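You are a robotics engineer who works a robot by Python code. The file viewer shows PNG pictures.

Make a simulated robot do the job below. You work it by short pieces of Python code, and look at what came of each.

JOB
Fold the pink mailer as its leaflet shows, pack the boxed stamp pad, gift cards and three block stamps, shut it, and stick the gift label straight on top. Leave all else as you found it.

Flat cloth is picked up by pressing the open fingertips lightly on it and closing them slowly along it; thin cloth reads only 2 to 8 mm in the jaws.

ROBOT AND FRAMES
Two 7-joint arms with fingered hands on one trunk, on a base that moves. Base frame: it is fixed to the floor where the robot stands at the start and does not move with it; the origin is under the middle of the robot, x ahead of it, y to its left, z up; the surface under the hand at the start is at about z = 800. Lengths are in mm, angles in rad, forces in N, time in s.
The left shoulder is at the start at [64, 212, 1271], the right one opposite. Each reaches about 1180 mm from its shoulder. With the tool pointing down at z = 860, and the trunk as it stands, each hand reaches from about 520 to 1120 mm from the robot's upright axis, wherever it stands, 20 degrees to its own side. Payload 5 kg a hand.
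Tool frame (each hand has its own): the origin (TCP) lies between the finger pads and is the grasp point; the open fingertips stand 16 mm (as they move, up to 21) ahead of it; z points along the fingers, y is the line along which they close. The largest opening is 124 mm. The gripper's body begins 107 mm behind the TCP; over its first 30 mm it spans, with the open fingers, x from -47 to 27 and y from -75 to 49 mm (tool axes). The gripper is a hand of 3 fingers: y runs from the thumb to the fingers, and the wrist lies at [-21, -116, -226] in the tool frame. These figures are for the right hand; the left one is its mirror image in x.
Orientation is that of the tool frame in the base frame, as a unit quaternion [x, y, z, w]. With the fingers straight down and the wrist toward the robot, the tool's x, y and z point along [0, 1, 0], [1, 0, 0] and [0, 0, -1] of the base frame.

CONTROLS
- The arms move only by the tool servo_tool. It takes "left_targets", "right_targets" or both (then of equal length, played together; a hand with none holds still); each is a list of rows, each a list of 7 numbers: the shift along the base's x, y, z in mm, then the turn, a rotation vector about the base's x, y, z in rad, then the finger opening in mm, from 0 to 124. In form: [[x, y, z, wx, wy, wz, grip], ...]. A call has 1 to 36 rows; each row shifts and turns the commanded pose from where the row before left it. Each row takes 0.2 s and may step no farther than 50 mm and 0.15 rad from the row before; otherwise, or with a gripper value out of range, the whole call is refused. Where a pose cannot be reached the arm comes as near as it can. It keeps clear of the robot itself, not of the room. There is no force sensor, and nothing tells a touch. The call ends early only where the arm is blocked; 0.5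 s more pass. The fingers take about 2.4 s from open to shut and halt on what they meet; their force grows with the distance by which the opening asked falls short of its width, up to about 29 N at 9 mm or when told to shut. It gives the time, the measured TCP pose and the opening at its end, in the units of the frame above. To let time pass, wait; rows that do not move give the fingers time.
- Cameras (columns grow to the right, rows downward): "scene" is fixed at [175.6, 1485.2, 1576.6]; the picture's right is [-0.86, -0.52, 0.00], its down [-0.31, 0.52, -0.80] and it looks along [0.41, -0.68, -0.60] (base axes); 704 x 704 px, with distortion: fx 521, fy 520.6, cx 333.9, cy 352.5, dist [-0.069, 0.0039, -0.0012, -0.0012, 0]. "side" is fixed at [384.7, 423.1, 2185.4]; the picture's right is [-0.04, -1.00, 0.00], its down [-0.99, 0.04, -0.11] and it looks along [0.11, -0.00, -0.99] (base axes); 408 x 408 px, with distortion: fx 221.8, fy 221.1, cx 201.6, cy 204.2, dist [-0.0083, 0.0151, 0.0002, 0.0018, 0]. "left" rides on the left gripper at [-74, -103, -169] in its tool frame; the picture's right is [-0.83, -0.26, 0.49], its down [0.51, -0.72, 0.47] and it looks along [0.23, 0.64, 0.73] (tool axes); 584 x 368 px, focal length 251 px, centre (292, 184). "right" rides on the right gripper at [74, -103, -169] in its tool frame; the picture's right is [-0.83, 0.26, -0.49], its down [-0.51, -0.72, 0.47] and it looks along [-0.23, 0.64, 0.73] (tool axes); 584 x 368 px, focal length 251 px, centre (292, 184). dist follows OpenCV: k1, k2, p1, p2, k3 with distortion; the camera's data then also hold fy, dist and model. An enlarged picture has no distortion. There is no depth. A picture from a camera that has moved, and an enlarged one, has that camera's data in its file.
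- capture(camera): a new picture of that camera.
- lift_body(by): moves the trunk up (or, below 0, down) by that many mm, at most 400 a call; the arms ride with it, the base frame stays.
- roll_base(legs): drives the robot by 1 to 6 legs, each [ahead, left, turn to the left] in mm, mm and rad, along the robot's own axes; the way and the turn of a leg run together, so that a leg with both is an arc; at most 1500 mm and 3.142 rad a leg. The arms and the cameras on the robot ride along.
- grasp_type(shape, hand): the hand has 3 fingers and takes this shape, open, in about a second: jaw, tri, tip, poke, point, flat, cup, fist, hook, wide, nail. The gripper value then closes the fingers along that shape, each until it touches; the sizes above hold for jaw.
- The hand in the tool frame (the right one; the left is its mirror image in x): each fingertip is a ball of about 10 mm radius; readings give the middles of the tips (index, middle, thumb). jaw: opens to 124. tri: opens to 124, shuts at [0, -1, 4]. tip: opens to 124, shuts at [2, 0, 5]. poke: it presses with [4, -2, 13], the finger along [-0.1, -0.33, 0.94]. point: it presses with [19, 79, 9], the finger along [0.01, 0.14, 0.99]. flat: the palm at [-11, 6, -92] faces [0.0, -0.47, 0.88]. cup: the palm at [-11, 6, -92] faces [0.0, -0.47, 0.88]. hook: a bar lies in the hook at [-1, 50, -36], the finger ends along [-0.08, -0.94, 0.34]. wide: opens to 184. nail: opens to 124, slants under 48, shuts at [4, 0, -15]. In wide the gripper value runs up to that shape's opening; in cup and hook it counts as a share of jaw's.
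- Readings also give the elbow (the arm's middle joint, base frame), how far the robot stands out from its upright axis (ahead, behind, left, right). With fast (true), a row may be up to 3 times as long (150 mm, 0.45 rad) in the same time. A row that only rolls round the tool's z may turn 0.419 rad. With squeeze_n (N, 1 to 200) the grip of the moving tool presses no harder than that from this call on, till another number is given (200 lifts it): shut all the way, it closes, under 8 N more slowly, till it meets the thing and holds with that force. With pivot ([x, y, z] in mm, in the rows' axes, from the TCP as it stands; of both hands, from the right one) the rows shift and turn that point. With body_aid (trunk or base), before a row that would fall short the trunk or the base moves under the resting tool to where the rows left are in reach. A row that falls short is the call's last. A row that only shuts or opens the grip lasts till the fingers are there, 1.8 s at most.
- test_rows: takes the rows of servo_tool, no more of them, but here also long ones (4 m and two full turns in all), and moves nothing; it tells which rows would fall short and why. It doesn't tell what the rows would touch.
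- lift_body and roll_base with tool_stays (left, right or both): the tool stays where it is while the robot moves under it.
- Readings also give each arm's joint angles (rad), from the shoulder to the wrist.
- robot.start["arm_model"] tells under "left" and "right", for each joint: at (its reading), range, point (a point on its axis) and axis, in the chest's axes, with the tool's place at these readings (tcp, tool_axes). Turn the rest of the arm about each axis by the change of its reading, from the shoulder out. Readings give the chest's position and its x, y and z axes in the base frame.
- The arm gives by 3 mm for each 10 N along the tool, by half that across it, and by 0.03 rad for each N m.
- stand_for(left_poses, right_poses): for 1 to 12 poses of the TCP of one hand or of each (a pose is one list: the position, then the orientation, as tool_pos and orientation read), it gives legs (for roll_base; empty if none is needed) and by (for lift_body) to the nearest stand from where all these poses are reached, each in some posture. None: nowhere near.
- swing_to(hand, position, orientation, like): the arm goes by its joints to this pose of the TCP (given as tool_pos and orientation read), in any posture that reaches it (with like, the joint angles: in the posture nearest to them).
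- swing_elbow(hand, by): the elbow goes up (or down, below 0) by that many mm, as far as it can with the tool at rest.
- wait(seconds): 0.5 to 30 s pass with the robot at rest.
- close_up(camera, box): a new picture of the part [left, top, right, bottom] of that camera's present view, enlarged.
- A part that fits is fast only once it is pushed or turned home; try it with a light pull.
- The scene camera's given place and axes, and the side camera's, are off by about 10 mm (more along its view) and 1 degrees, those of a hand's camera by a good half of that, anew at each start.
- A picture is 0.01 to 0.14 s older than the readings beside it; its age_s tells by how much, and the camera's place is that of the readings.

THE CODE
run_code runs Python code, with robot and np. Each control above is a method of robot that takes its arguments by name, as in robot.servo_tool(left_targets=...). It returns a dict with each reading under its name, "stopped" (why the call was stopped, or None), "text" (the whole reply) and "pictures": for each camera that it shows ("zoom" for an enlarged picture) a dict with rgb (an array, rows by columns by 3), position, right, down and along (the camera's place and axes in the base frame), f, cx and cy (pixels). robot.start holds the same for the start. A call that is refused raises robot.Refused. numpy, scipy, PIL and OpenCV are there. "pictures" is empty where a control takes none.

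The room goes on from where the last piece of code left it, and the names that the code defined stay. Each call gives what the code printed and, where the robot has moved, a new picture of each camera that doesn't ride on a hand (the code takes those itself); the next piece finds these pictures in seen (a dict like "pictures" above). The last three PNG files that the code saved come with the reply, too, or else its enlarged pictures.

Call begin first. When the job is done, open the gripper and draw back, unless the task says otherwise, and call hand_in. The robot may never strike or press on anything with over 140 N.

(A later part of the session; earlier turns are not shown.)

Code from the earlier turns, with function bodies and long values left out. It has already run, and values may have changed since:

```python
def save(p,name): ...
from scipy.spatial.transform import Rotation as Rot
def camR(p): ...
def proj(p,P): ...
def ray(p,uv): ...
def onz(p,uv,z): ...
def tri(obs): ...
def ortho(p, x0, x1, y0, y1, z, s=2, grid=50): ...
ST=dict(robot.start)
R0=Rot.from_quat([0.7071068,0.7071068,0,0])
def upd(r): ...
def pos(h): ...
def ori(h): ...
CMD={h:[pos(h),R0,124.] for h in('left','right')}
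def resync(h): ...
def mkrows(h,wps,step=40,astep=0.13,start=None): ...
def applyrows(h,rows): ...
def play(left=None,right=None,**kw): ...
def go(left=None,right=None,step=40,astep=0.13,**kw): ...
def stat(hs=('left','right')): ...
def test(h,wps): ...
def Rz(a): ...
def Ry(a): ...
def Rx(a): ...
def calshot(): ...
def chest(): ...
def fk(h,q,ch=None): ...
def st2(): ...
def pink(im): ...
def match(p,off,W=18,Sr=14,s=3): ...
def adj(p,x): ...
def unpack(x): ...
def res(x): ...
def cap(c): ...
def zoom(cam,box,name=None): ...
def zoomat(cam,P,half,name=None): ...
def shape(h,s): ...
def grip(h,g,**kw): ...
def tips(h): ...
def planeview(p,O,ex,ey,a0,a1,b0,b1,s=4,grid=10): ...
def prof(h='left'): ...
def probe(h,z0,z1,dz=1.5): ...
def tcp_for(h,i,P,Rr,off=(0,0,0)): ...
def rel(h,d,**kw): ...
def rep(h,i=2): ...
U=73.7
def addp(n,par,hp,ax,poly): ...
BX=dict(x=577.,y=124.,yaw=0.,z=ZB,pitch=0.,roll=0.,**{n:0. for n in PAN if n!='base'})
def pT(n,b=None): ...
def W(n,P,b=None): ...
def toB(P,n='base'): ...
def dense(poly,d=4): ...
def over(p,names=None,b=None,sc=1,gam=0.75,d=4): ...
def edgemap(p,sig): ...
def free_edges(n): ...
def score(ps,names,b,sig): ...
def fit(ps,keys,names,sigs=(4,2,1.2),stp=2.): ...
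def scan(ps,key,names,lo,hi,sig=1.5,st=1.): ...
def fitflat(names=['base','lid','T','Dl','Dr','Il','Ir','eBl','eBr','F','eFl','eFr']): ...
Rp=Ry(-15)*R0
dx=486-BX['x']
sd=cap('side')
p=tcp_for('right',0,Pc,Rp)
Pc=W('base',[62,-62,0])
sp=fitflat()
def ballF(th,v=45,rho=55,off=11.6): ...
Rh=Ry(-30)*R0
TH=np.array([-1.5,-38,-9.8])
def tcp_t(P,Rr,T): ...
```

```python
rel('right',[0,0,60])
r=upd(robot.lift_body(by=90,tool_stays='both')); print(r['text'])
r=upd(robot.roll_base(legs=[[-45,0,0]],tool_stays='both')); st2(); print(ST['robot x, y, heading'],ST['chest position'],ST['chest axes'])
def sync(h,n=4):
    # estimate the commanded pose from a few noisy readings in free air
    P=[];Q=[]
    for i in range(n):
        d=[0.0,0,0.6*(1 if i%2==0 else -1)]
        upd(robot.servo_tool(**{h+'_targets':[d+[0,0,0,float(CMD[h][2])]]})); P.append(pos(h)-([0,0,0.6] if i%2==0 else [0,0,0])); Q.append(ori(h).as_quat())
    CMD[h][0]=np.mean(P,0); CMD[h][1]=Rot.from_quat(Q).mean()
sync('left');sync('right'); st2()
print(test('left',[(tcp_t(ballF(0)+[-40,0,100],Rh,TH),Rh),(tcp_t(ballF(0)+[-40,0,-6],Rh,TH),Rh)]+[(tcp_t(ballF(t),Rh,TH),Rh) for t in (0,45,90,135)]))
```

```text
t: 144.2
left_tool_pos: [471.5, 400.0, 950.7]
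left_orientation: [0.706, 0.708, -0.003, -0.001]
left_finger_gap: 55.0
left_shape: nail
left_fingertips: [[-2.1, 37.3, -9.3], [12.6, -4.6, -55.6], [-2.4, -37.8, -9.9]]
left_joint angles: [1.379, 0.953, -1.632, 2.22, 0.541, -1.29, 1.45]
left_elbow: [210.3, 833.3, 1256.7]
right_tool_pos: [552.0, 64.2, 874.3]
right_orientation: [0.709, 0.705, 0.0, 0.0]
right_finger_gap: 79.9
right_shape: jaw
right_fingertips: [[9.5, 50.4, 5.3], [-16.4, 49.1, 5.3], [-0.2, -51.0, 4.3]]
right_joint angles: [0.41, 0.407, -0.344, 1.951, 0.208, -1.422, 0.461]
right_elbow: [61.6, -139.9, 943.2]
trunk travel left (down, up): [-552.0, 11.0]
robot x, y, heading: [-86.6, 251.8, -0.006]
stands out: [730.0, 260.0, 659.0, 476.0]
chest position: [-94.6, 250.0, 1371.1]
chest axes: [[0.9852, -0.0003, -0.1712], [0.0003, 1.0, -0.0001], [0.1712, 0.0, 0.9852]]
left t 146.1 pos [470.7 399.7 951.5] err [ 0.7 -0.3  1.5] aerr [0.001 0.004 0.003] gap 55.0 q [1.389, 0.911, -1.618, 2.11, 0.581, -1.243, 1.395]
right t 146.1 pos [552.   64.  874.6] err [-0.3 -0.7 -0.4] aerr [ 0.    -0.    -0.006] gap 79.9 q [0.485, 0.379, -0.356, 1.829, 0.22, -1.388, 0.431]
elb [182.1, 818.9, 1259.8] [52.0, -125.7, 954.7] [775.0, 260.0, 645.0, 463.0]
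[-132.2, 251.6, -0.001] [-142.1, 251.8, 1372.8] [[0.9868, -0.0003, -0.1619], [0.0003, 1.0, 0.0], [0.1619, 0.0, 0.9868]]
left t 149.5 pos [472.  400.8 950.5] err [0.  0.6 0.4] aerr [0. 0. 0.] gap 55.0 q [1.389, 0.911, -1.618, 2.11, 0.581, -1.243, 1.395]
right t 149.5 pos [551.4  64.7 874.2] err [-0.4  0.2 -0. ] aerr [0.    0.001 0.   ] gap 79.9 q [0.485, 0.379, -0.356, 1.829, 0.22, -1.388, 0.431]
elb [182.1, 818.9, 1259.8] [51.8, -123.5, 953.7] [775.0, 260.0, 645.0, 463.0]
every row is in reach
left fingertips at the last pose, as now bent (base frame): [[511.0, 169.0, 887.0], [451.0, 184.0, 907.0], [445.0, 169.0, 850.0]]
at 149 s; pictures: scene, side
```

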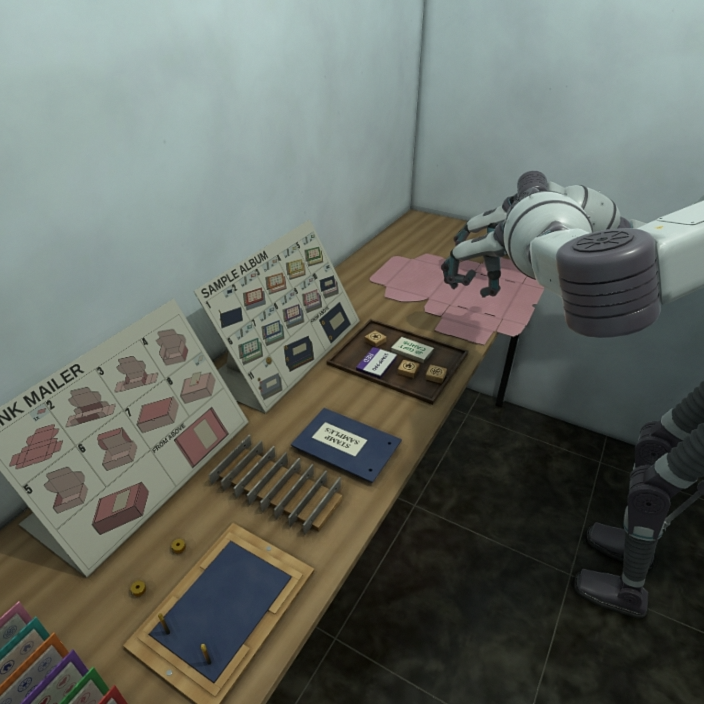

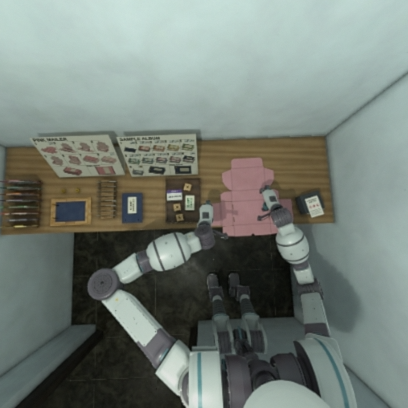

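```python
go(right=[([Pc[0],Pc[1],815],)],step=15); rep('right',0)
go(left=[(tcp_t(ballF(0)+[-40,0,100],Rh,TH),Rh),(tcp_t(ballF(0)+[-40,0,-6],Rh,TH),Rh)]); 
go(left=[(tcp_t(ballF(0)+[0,0,-5],Rh,TH),Rh)],step=15); rep('left'); st2()
def views(ps,names=None,name='a.png',ov=True,cols=2,H=552):
    ims=[]
    for p in ps:
        sc=H/p['rgb'].shape[0]
        ims.append(over(p,names if ov else [],sc=sc)[:H])
    rows=[np.hstack(ims[i:i+cols]) for i in range(0,len(ims),cols)]; w=max(r.shape[1] for r in rows)
    save(np.vstack([np.pad(r,((0,H-r.shape[0]),(0,w-r.shape[1]),(0,0))) for r in rows]),name)
def look(half=75,sh=45,dx=0,dy=0,dz=30):
    c=np.array([BX['x']+dx,BX['y']+dy,802+dz])
    return [cap('left'),zoomat('scene',c,half),cap('right'),zoomat('side',c,sh)]
ps=look(); views(ps)
```

```text
[552.3  64.7 815. ] err [1.7 0.3 3.6] tip [604.5  74.2 813.5] [9.5, 50.4, 5.3]
[397.9 170.2 796.3] err [ 0.2 -1.   1.3] tip [360.4 166.9 787.3] [-2.4, -37.8, -9.9]
left t 154.2 pos [398.1 169.2 797.6] err [ 0.2 -1.   1.3] aerr [ 0.004  0.002 -0.   ] gap 55.0 q [1.058, 0.379, -1.895, 1.888, -0.377, -1.613, 1.874]
right t 154.2 pos [554.5  65.2 819. ] err [2.2 0.5 4. ] aerr [ 0.001 -0.004 -0.001] gap 74.5 q [0.447, 0.363, -0.368, 1.742, 0.188, -1.272, 0.429]
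elb [228.9, 610.4, 1075.4] [37.2, -116.8, 946.4] [776.0, 260.0, 437.0, 456.0]
at 154 s; pictures: scene, side, a.png
```

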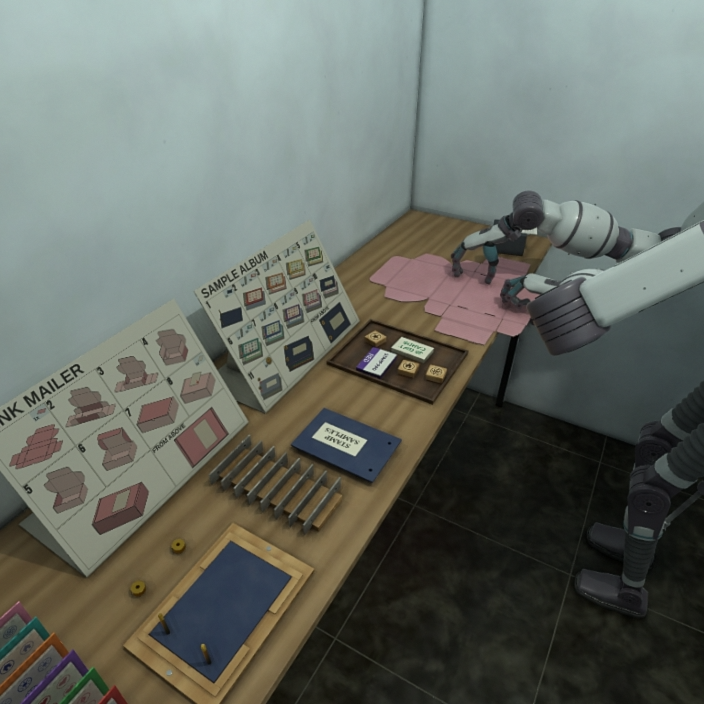

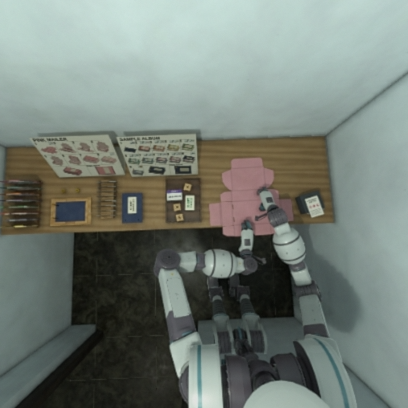

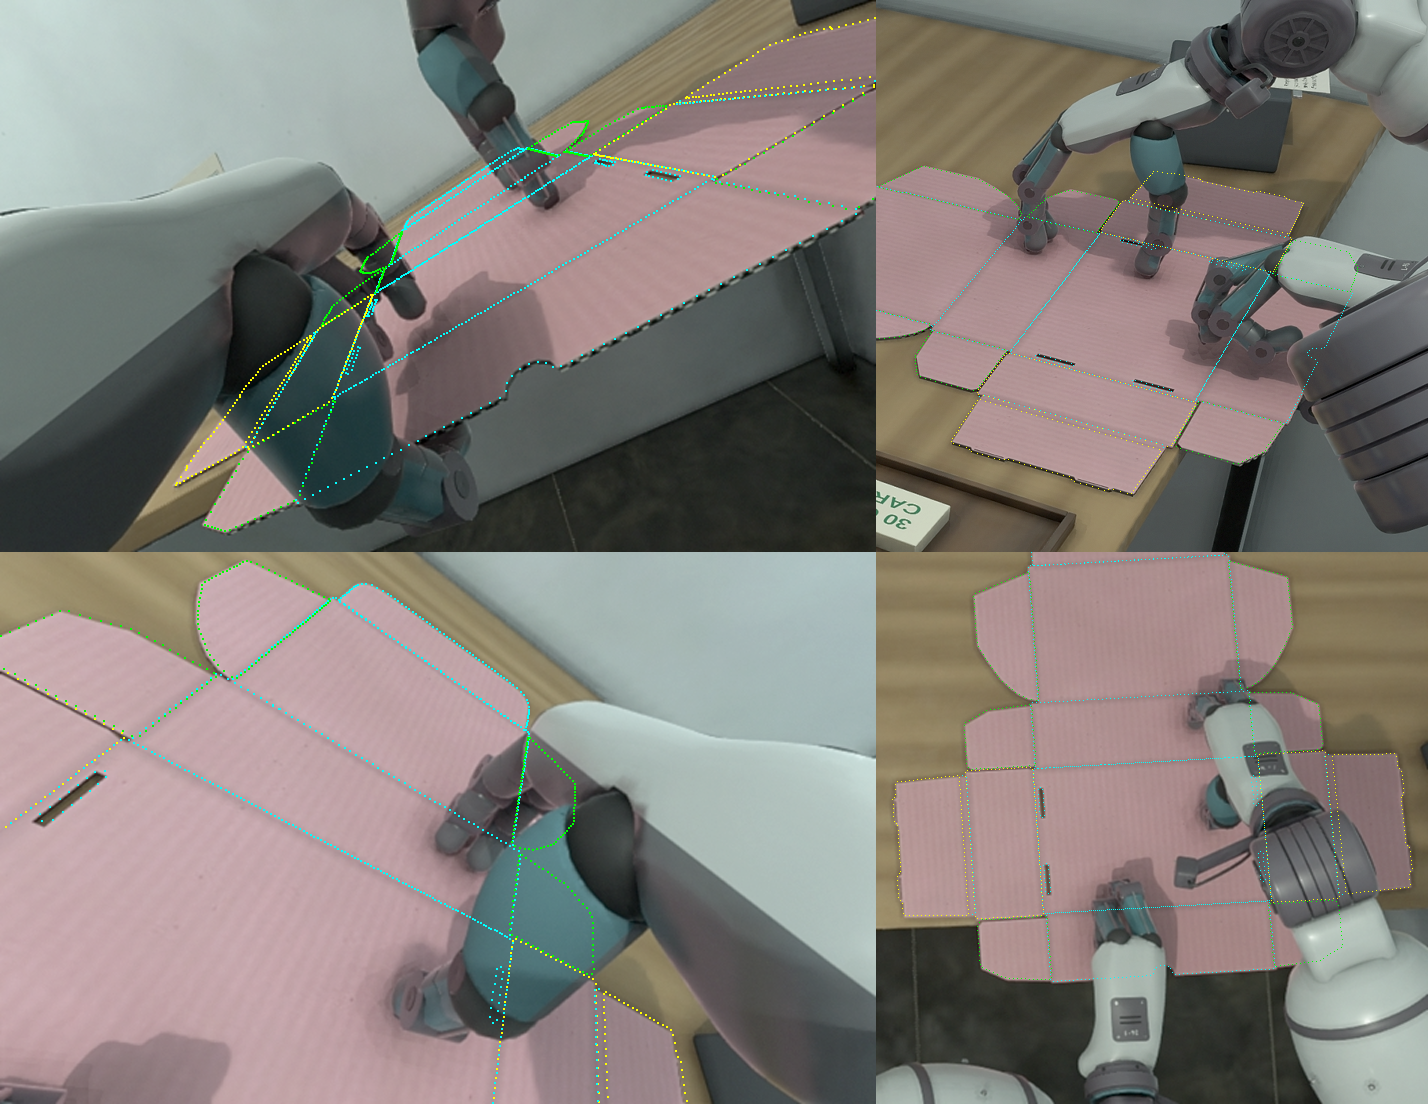

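```python
def arcF(t0,t1,v=80,dt=8,**kw):
    n=max(1,int(np.ceil(abs(t1-t0)/dt)))
    return go(left=[(tcp_t(ballF(t,v,**kw),Rh,TH),Rh) for t in np.linspace(t0,t1,n+1)[1:]])
go(left=[(tcp_t(ballF(0,80)+[0,0,-5],Rh,TH),Rh)],step=15)
arcF(0,45,dt=5); rep('left')
lp=cap('left'); scan([lp],'F',['F'],0,120)
arcF(45,90,dt=5); rep('left')
ps=look(); scan(ps[:2],'F',['F','eFl','eFr'],0,120); views(ps)
arcF(90,20,dt=10); robot.wait(seconds=1)
ps=look(); scan(ps[:2],'F',['F','eFl','eFr'],0,120); views(ps,name='b.png')
```

```text
[405.2 205.3 843.6] err [-1.4 -0.2 -1.6] tip [364.8 202.3 830.5] [-2.9, -39.5, -9.7]
F 39.0 [(39.0, 0.78), (37.0, 0.77), (33.0, 0.65)]
[440.7 205.9 867.9] err [-0.4 -0.1  1.2] tip [402.1 203.8 859.4] [-2.2, -37.9, -10.8]
F 86.0 [(86.0, 0.59), (77.0, 0.56), (81.0, 0.55)]
F 27.0 [(27.0, 0.63), (39.0, 0.6), (76.0, 0.58)]
at 163 s; pictures: scene, side, a.png, b.png
```

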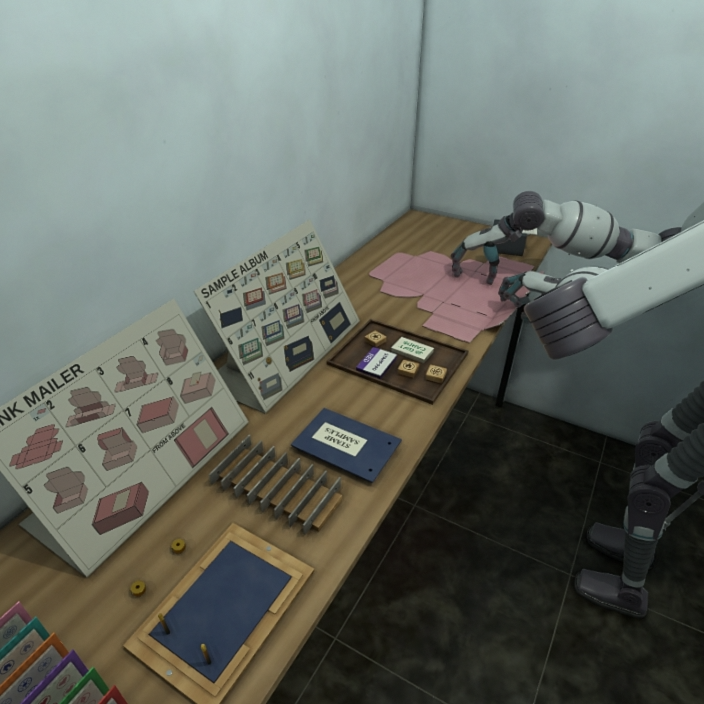

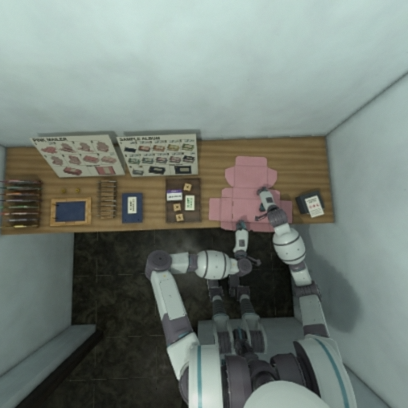

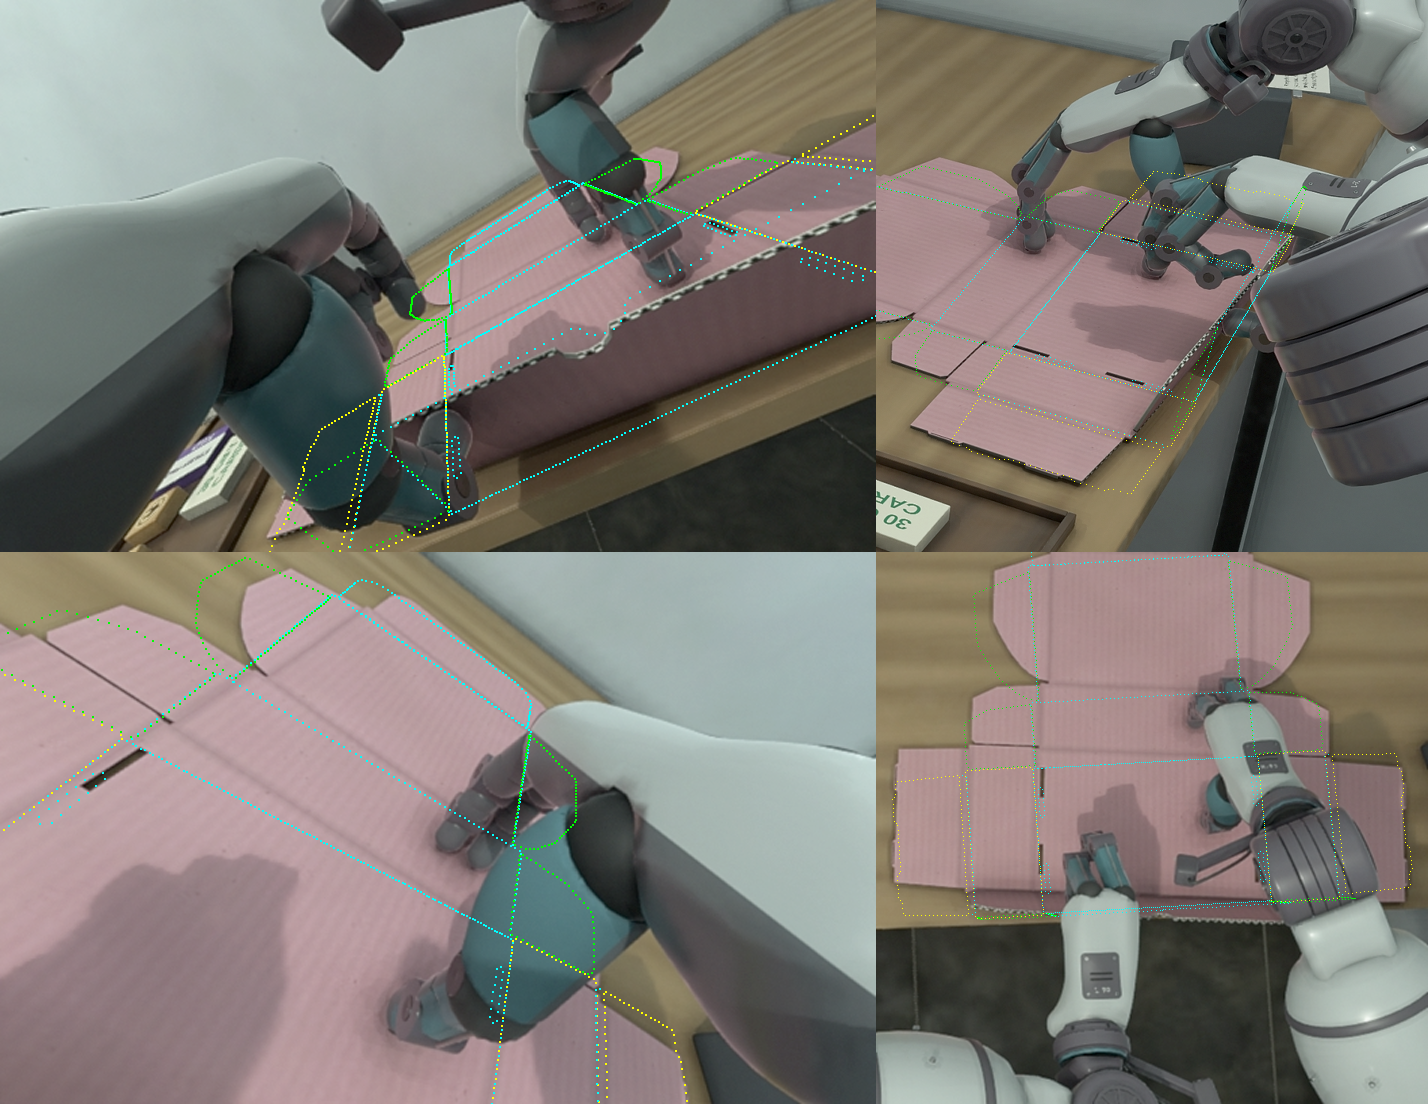

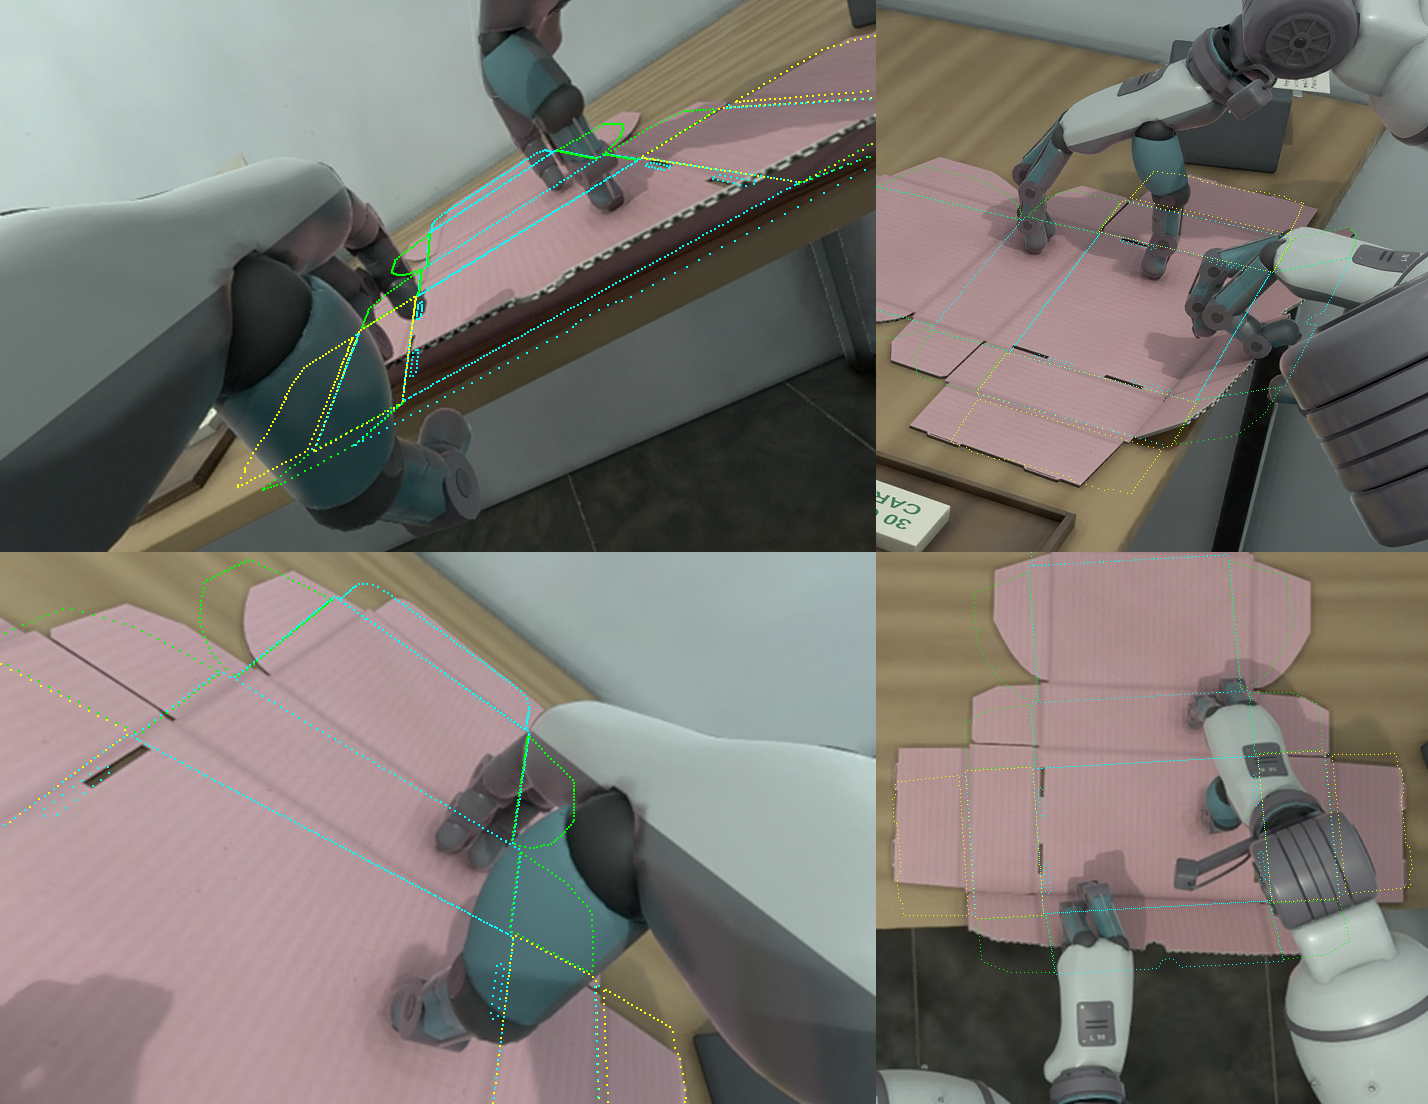

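```python
BX.update(x=497,y=125,yaw=-3.5)
sp=fitflat(['base','lid','T','Dl','Dr','Il','Ir','eBl','eBr'])
scan(ps[:2]+[ps[3]],'F',['F','eFl','eFr'],0,120); views(ps,name='b.png'); st2()
```

```text
{'x': np.float64(500.3), 'y': np.float64(127.6), 'yaw': np.float64(-4.6)} score 0.871
F 38.0 [(38.0, 1.62), (32.0, 1.37), (27.0, 1.03)]
left t 161.7 pos [395.3 204.2 821.1] err [-1.4 -0.9  0.3] aerr [ 0.003  0.    -0.001] gap 54.2 q [1.086, 0.463, -1.892, 1.984, -0.377, -1.614, 1.861]
right t 161.7 pos [553.7  66.4 818.9] err [1.4 1.7 3.9] aerr [-0.001 -0.004  0.001] gap 80.0 q [0.447, 0.363, -0.37, 1.745, 0.187, -1.269, 0.429]
elb [226.0, 644.1, 1092.8] [34.0, -119.1, 943.6] [777.0, 260.0, 477.0, 456.0]
at 163 s; pictures: b.png
```

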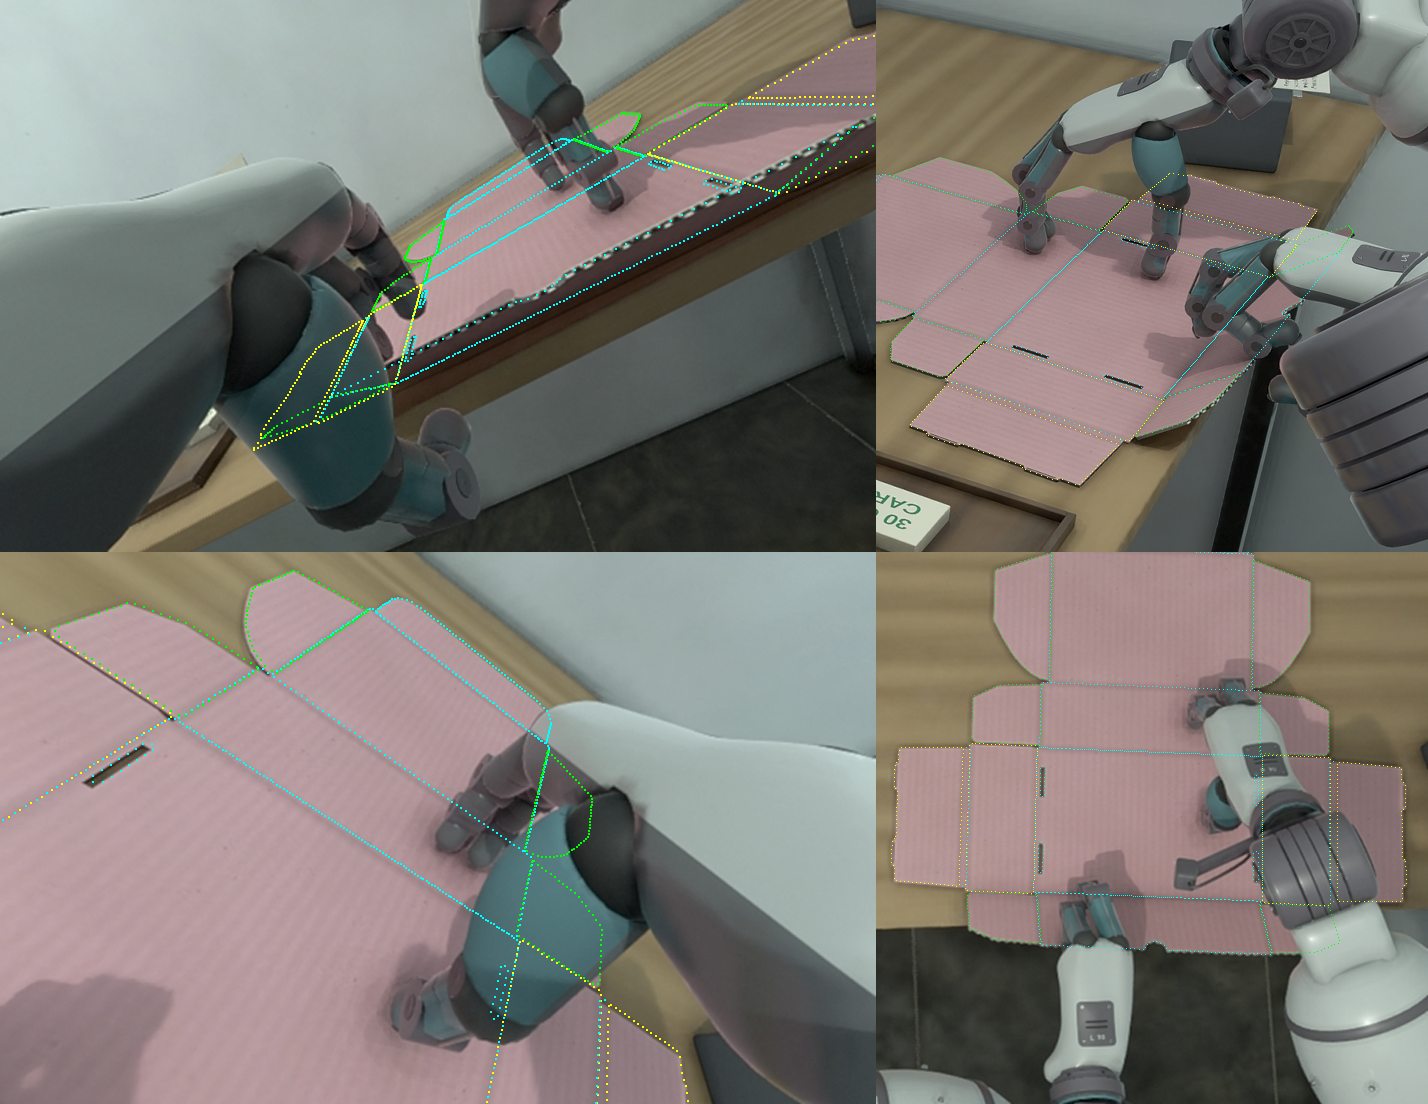

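```python
rel('left',[-20,0,0]); 
go(left=[(CMD['left'][0]+[0,0,110],)],right=[(CMD['right'][0]+[0,0,110],)])
shape('left','jaw'); grip('left',70); shape('right','point')
IP={'right':np.array([18.7,78.8,-0.5]),'left':np.array([-18.7,78.8,-0.5])}
Rq=Ry(-45)*R0
Pr=tcp_t(ballF(30,0)+[-15,0,0],Rq,IP['right']); print(Pr)
Rl=Rz(-75)*R0; Pl=W('base',[25,5,0])
print(test('right',[(Pr+[40,-120,160],Rq),(Pr,Rq)]+[(tcp_t(ballF(t,0),Rq,IP['right']),Rq) for t in (60,90,135)]))
print(test('left',[([450,300,950],Rz(-40)*R0),(Pl+[0,0,130],Rl),(Pl+[0,0,13],Rl)]))
```

```text
[303.1635341  119.10307212 763.78053757]
every row is in reach
right fingertips at the last pose, as now bent (base frame): [[457.0, 132.0, 853.0], [350.0, 99.0, 832.0], [407.0, 136.0, 847.0]]
every row is in reach
left fingertips at the last pose, as now bent (base frame): [[529.0, 84.0, 811.0], [552.0, 91.0, 811.0], [513.0, 174.0, 813.0]]
at 170 s; pictures: scene, side
```

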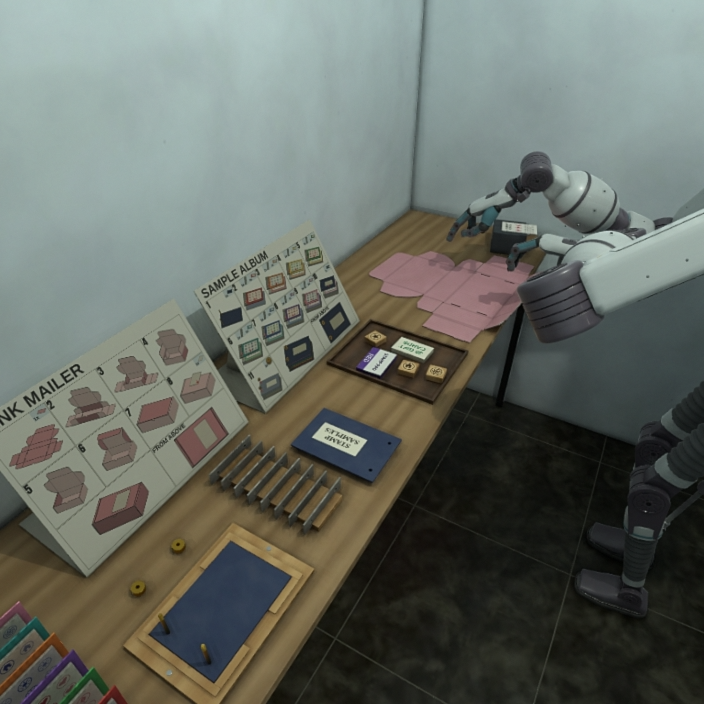

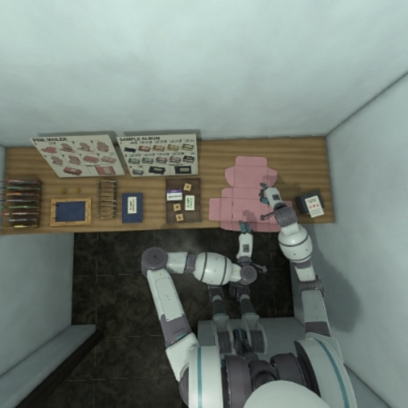

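```python
go(left=[([450,330,950],Rz(-40)*R0)])
Pr=tcp_t(ballF(30,-20)+[-15,0,0],Rq,IP['right'])
go(right=[(Pr+[0,-80,160],Rq),(Pr,Rq)]); st2()
Pl=W('base',[25,-5,0])
go(left=[(Pl+[0,0,130],Rl),(Pl+[0,0,30],Rl)]); go(left=[([Pl[0],Pl[1],813.5],)],step=8); rep('left',0); st2()
sp=fitflat(['base','lid','T','Dl','Dr','Il','Ir','eBl','eBr'])
ps=look(); views(ps)
```

```text
left t 175.4 pos [450.5 328.3 950.3] err [ 0.5 -1.7  0.3] aerr [-0.001 -0.007  0.005] gap 69.8 q [1.709, 0.846, -1.99, 2.068, 0.796, -0.705, 0.902]
right t 175.4 pos [301.9  99.4 765.2] err [0.3 0.2 1.4] aerr [ 0.    -0.004 -0.   ] gap 0.0 q [-0.405, 0.222, -0.255, 1.998, -1.641, -0.325, 1.735]
elb [220.4, 799.3, 1346.5] [-344.2, -54.9, 955.4] [669.0, 297.0, 636.0, 384.0]
[524.8 120.6 813.5] err [ 0.7 -2.4  5.1] tip [528.5  73.1 814.4] [-8.7, 44.3, 4.5]
left t 178.8 pos [525.5 118.2 818.6] err [ 0.7 -2.4  5.1] aerr [-0.006 -0.003 -0.001] gap 69.5 q [1.557, 0.291, -2.044, 1.393, 1.71, -0.394, -0.326]
right t 178.8 pos [299.4  99.2 765.5] err [-2.2  0.   1.7] aerr [-0.001  0.002  0.001] gap 0.0 q [-0.412, 0.222, -0.253, 1.995, -1.634, -0.321, 1.73]
elb [332.9, 573.4, 1270.1] [-344.8, -57.8, 957.8] [718.0, 299.0, 413.0, 384.0]
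{'x': np.float64(500.5), 'y': np.float64(127.7), 'yaw': np.float64(-4.6)} score 0.812
at 179 s; pictures: scene, side, a.png
```

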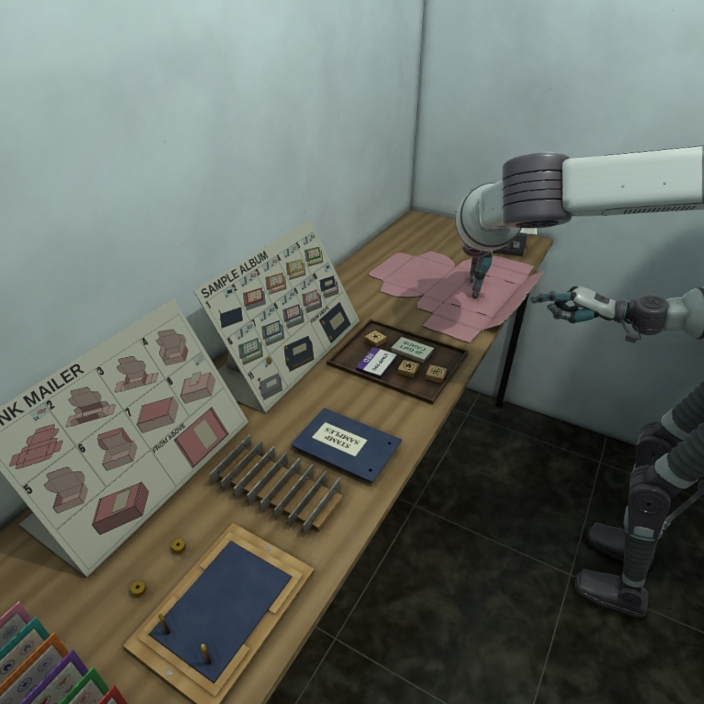

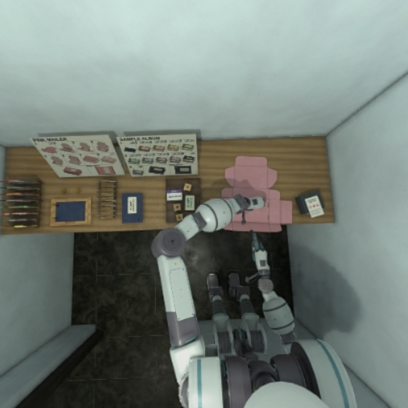

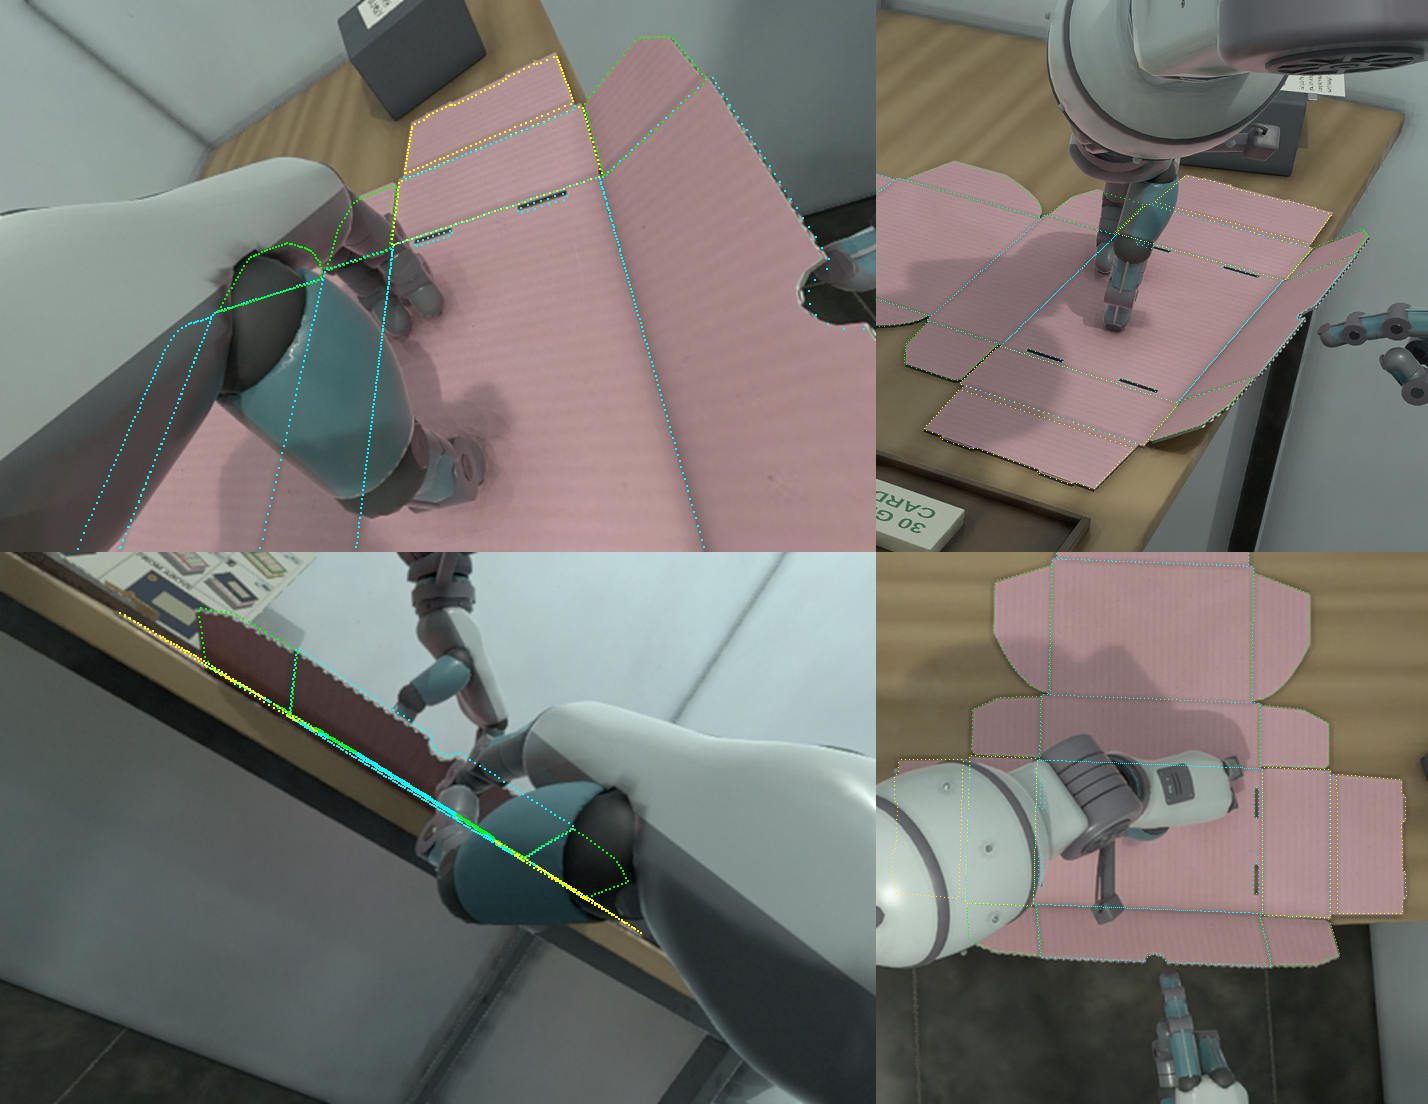

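```python
def arcFr(t0,t1,v=-20,dt=6,**kw):
    n=max(1,int(np.ceil(abs(t1-t0)/dt)))
    return go(right=[(tcp_t(ballF(t,v,**kw),Rq,IP['right']),Rq) for t in np.linspace(t0,t1,n+1)[1:]])
arcFr(25,125,rho=56); rep('right',0)
ps=look(); fit([ps[0],ps[1],ps[3]],['x','y','yaw'],['base','lid','T','Dl','Dr','Il','Ir','eBl','eBr']); scan(ps,'F',['F','eFl','eFr'],60,150); views(ps)
arcFr(125,55,dt=10,rho=56); 
ps=look(); scan(ps,'F',['F','eFl','eFr'],40,150)
robot.wait(seconds=5)
ps=look(); scan(ps,'F',['F','eFl','eFr'],40,150); views(ps,name='b.png')
```

```text
[392.6  93.1 798.9] err [-1.4 -0.9  1.2] tip [446.9 112.4 857.4] [19.9, 80.0, -0.5]
{'x': np.float64(504.3), 'y': np.float64(125.8), 'yaw': np.float64(-3.9)} score 1.533
F 117.0 [(117.0, 2.07), (65.0, 1.51), (87.0, 1.45)]
F 76.0 [(76.0, 1.93), (66.0, 1.66), (93.0, 1.62)]
F 76.0 [(76.0, 1.95), (66.0, 1.65), (93.0, 1.61)]
at 190 s; pictures: scene, side, a.png, b.png
```

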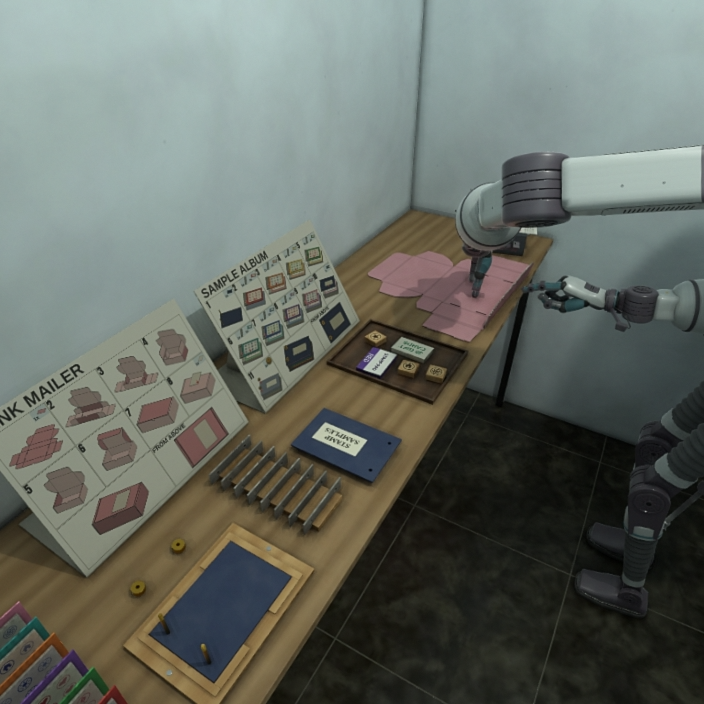

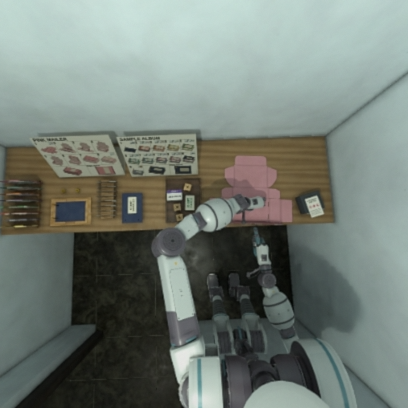

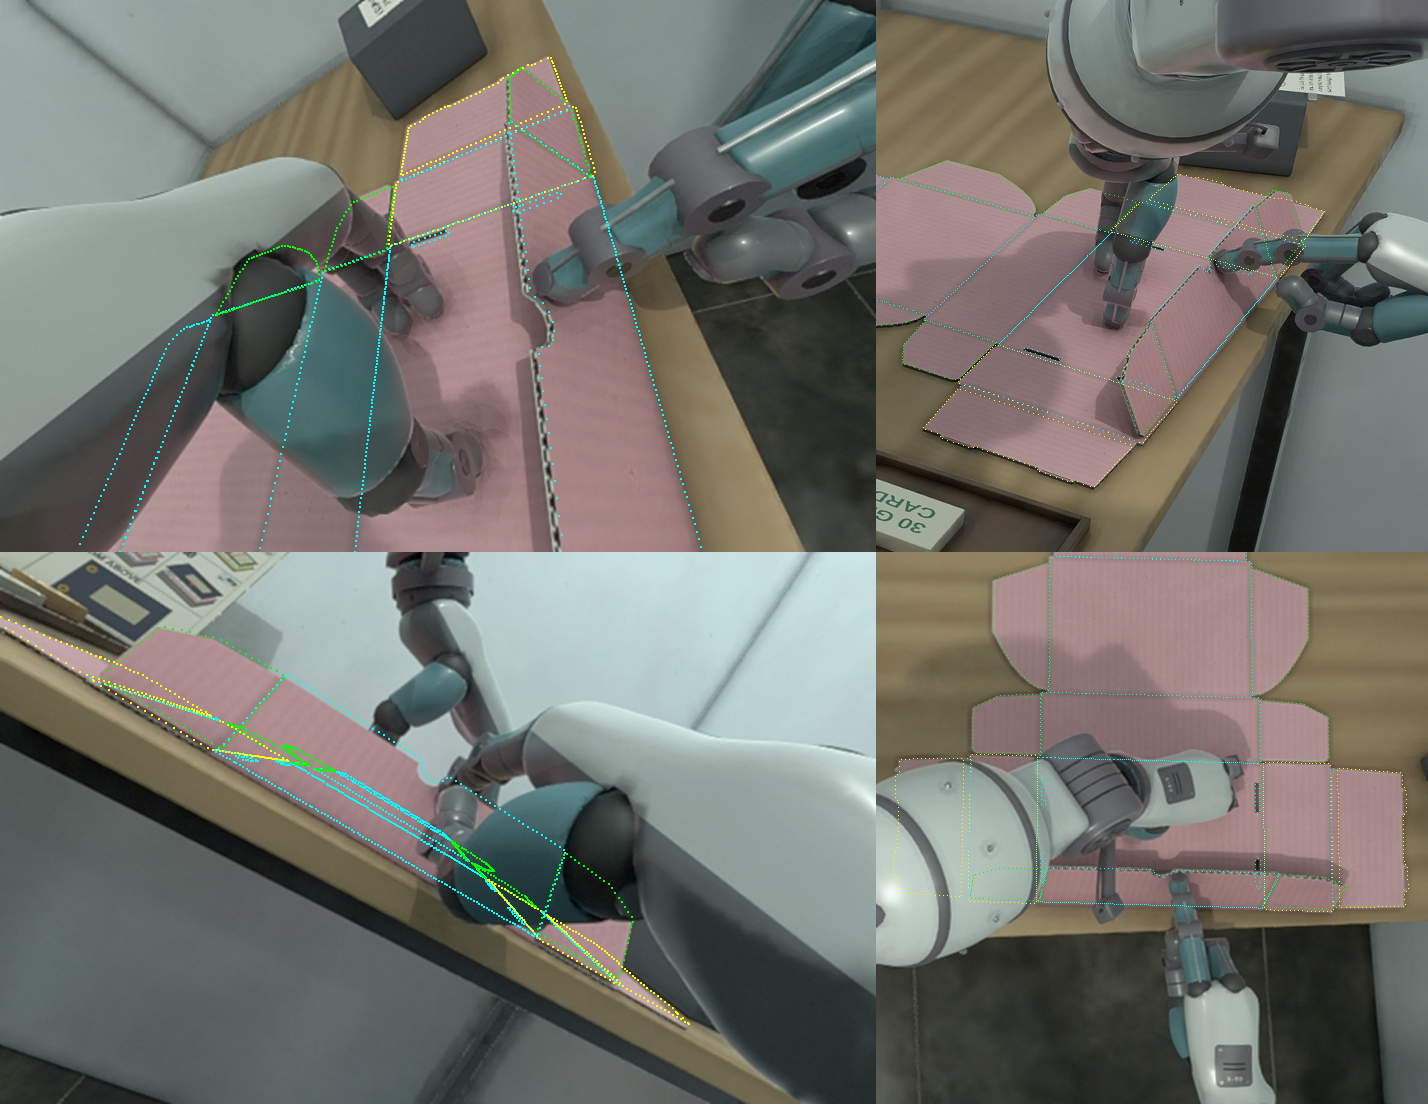

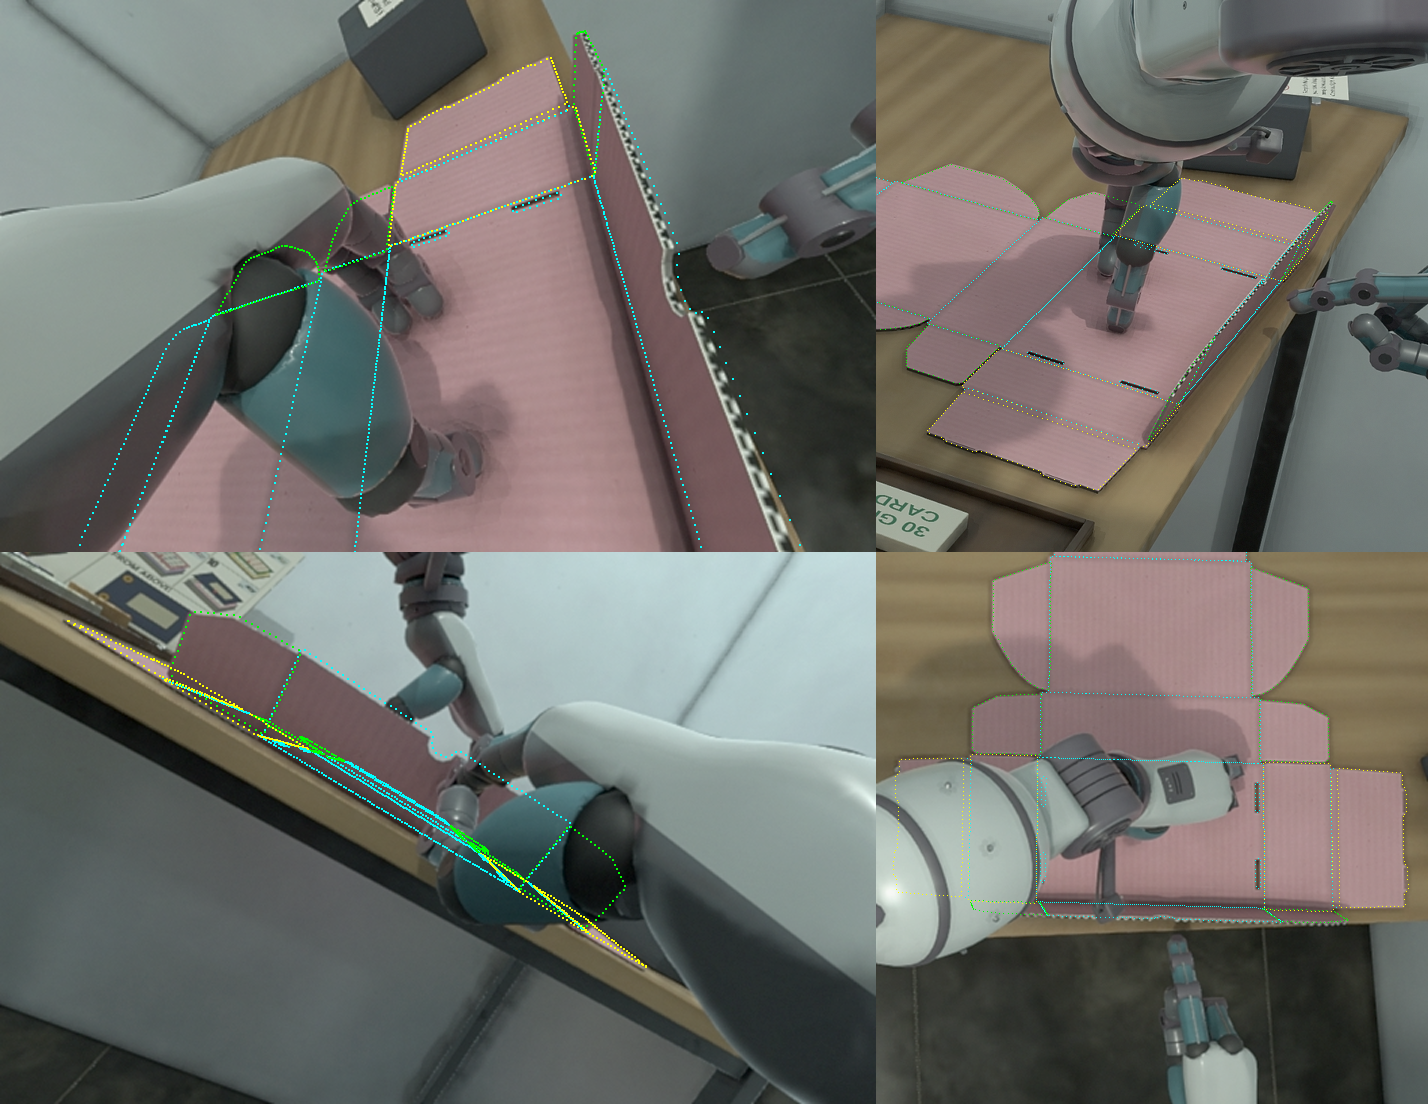

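```python
from matplotlib.path import Path as MPath
```

```text
Traceback (most recent call last):
  File "code39", line 2, in <module>
    from matplotlib.path import Path as MPath
ModuleNotFoundError: No module named 'matplotlib'
at 190 s; pictures: none, as the robot has not moved
```

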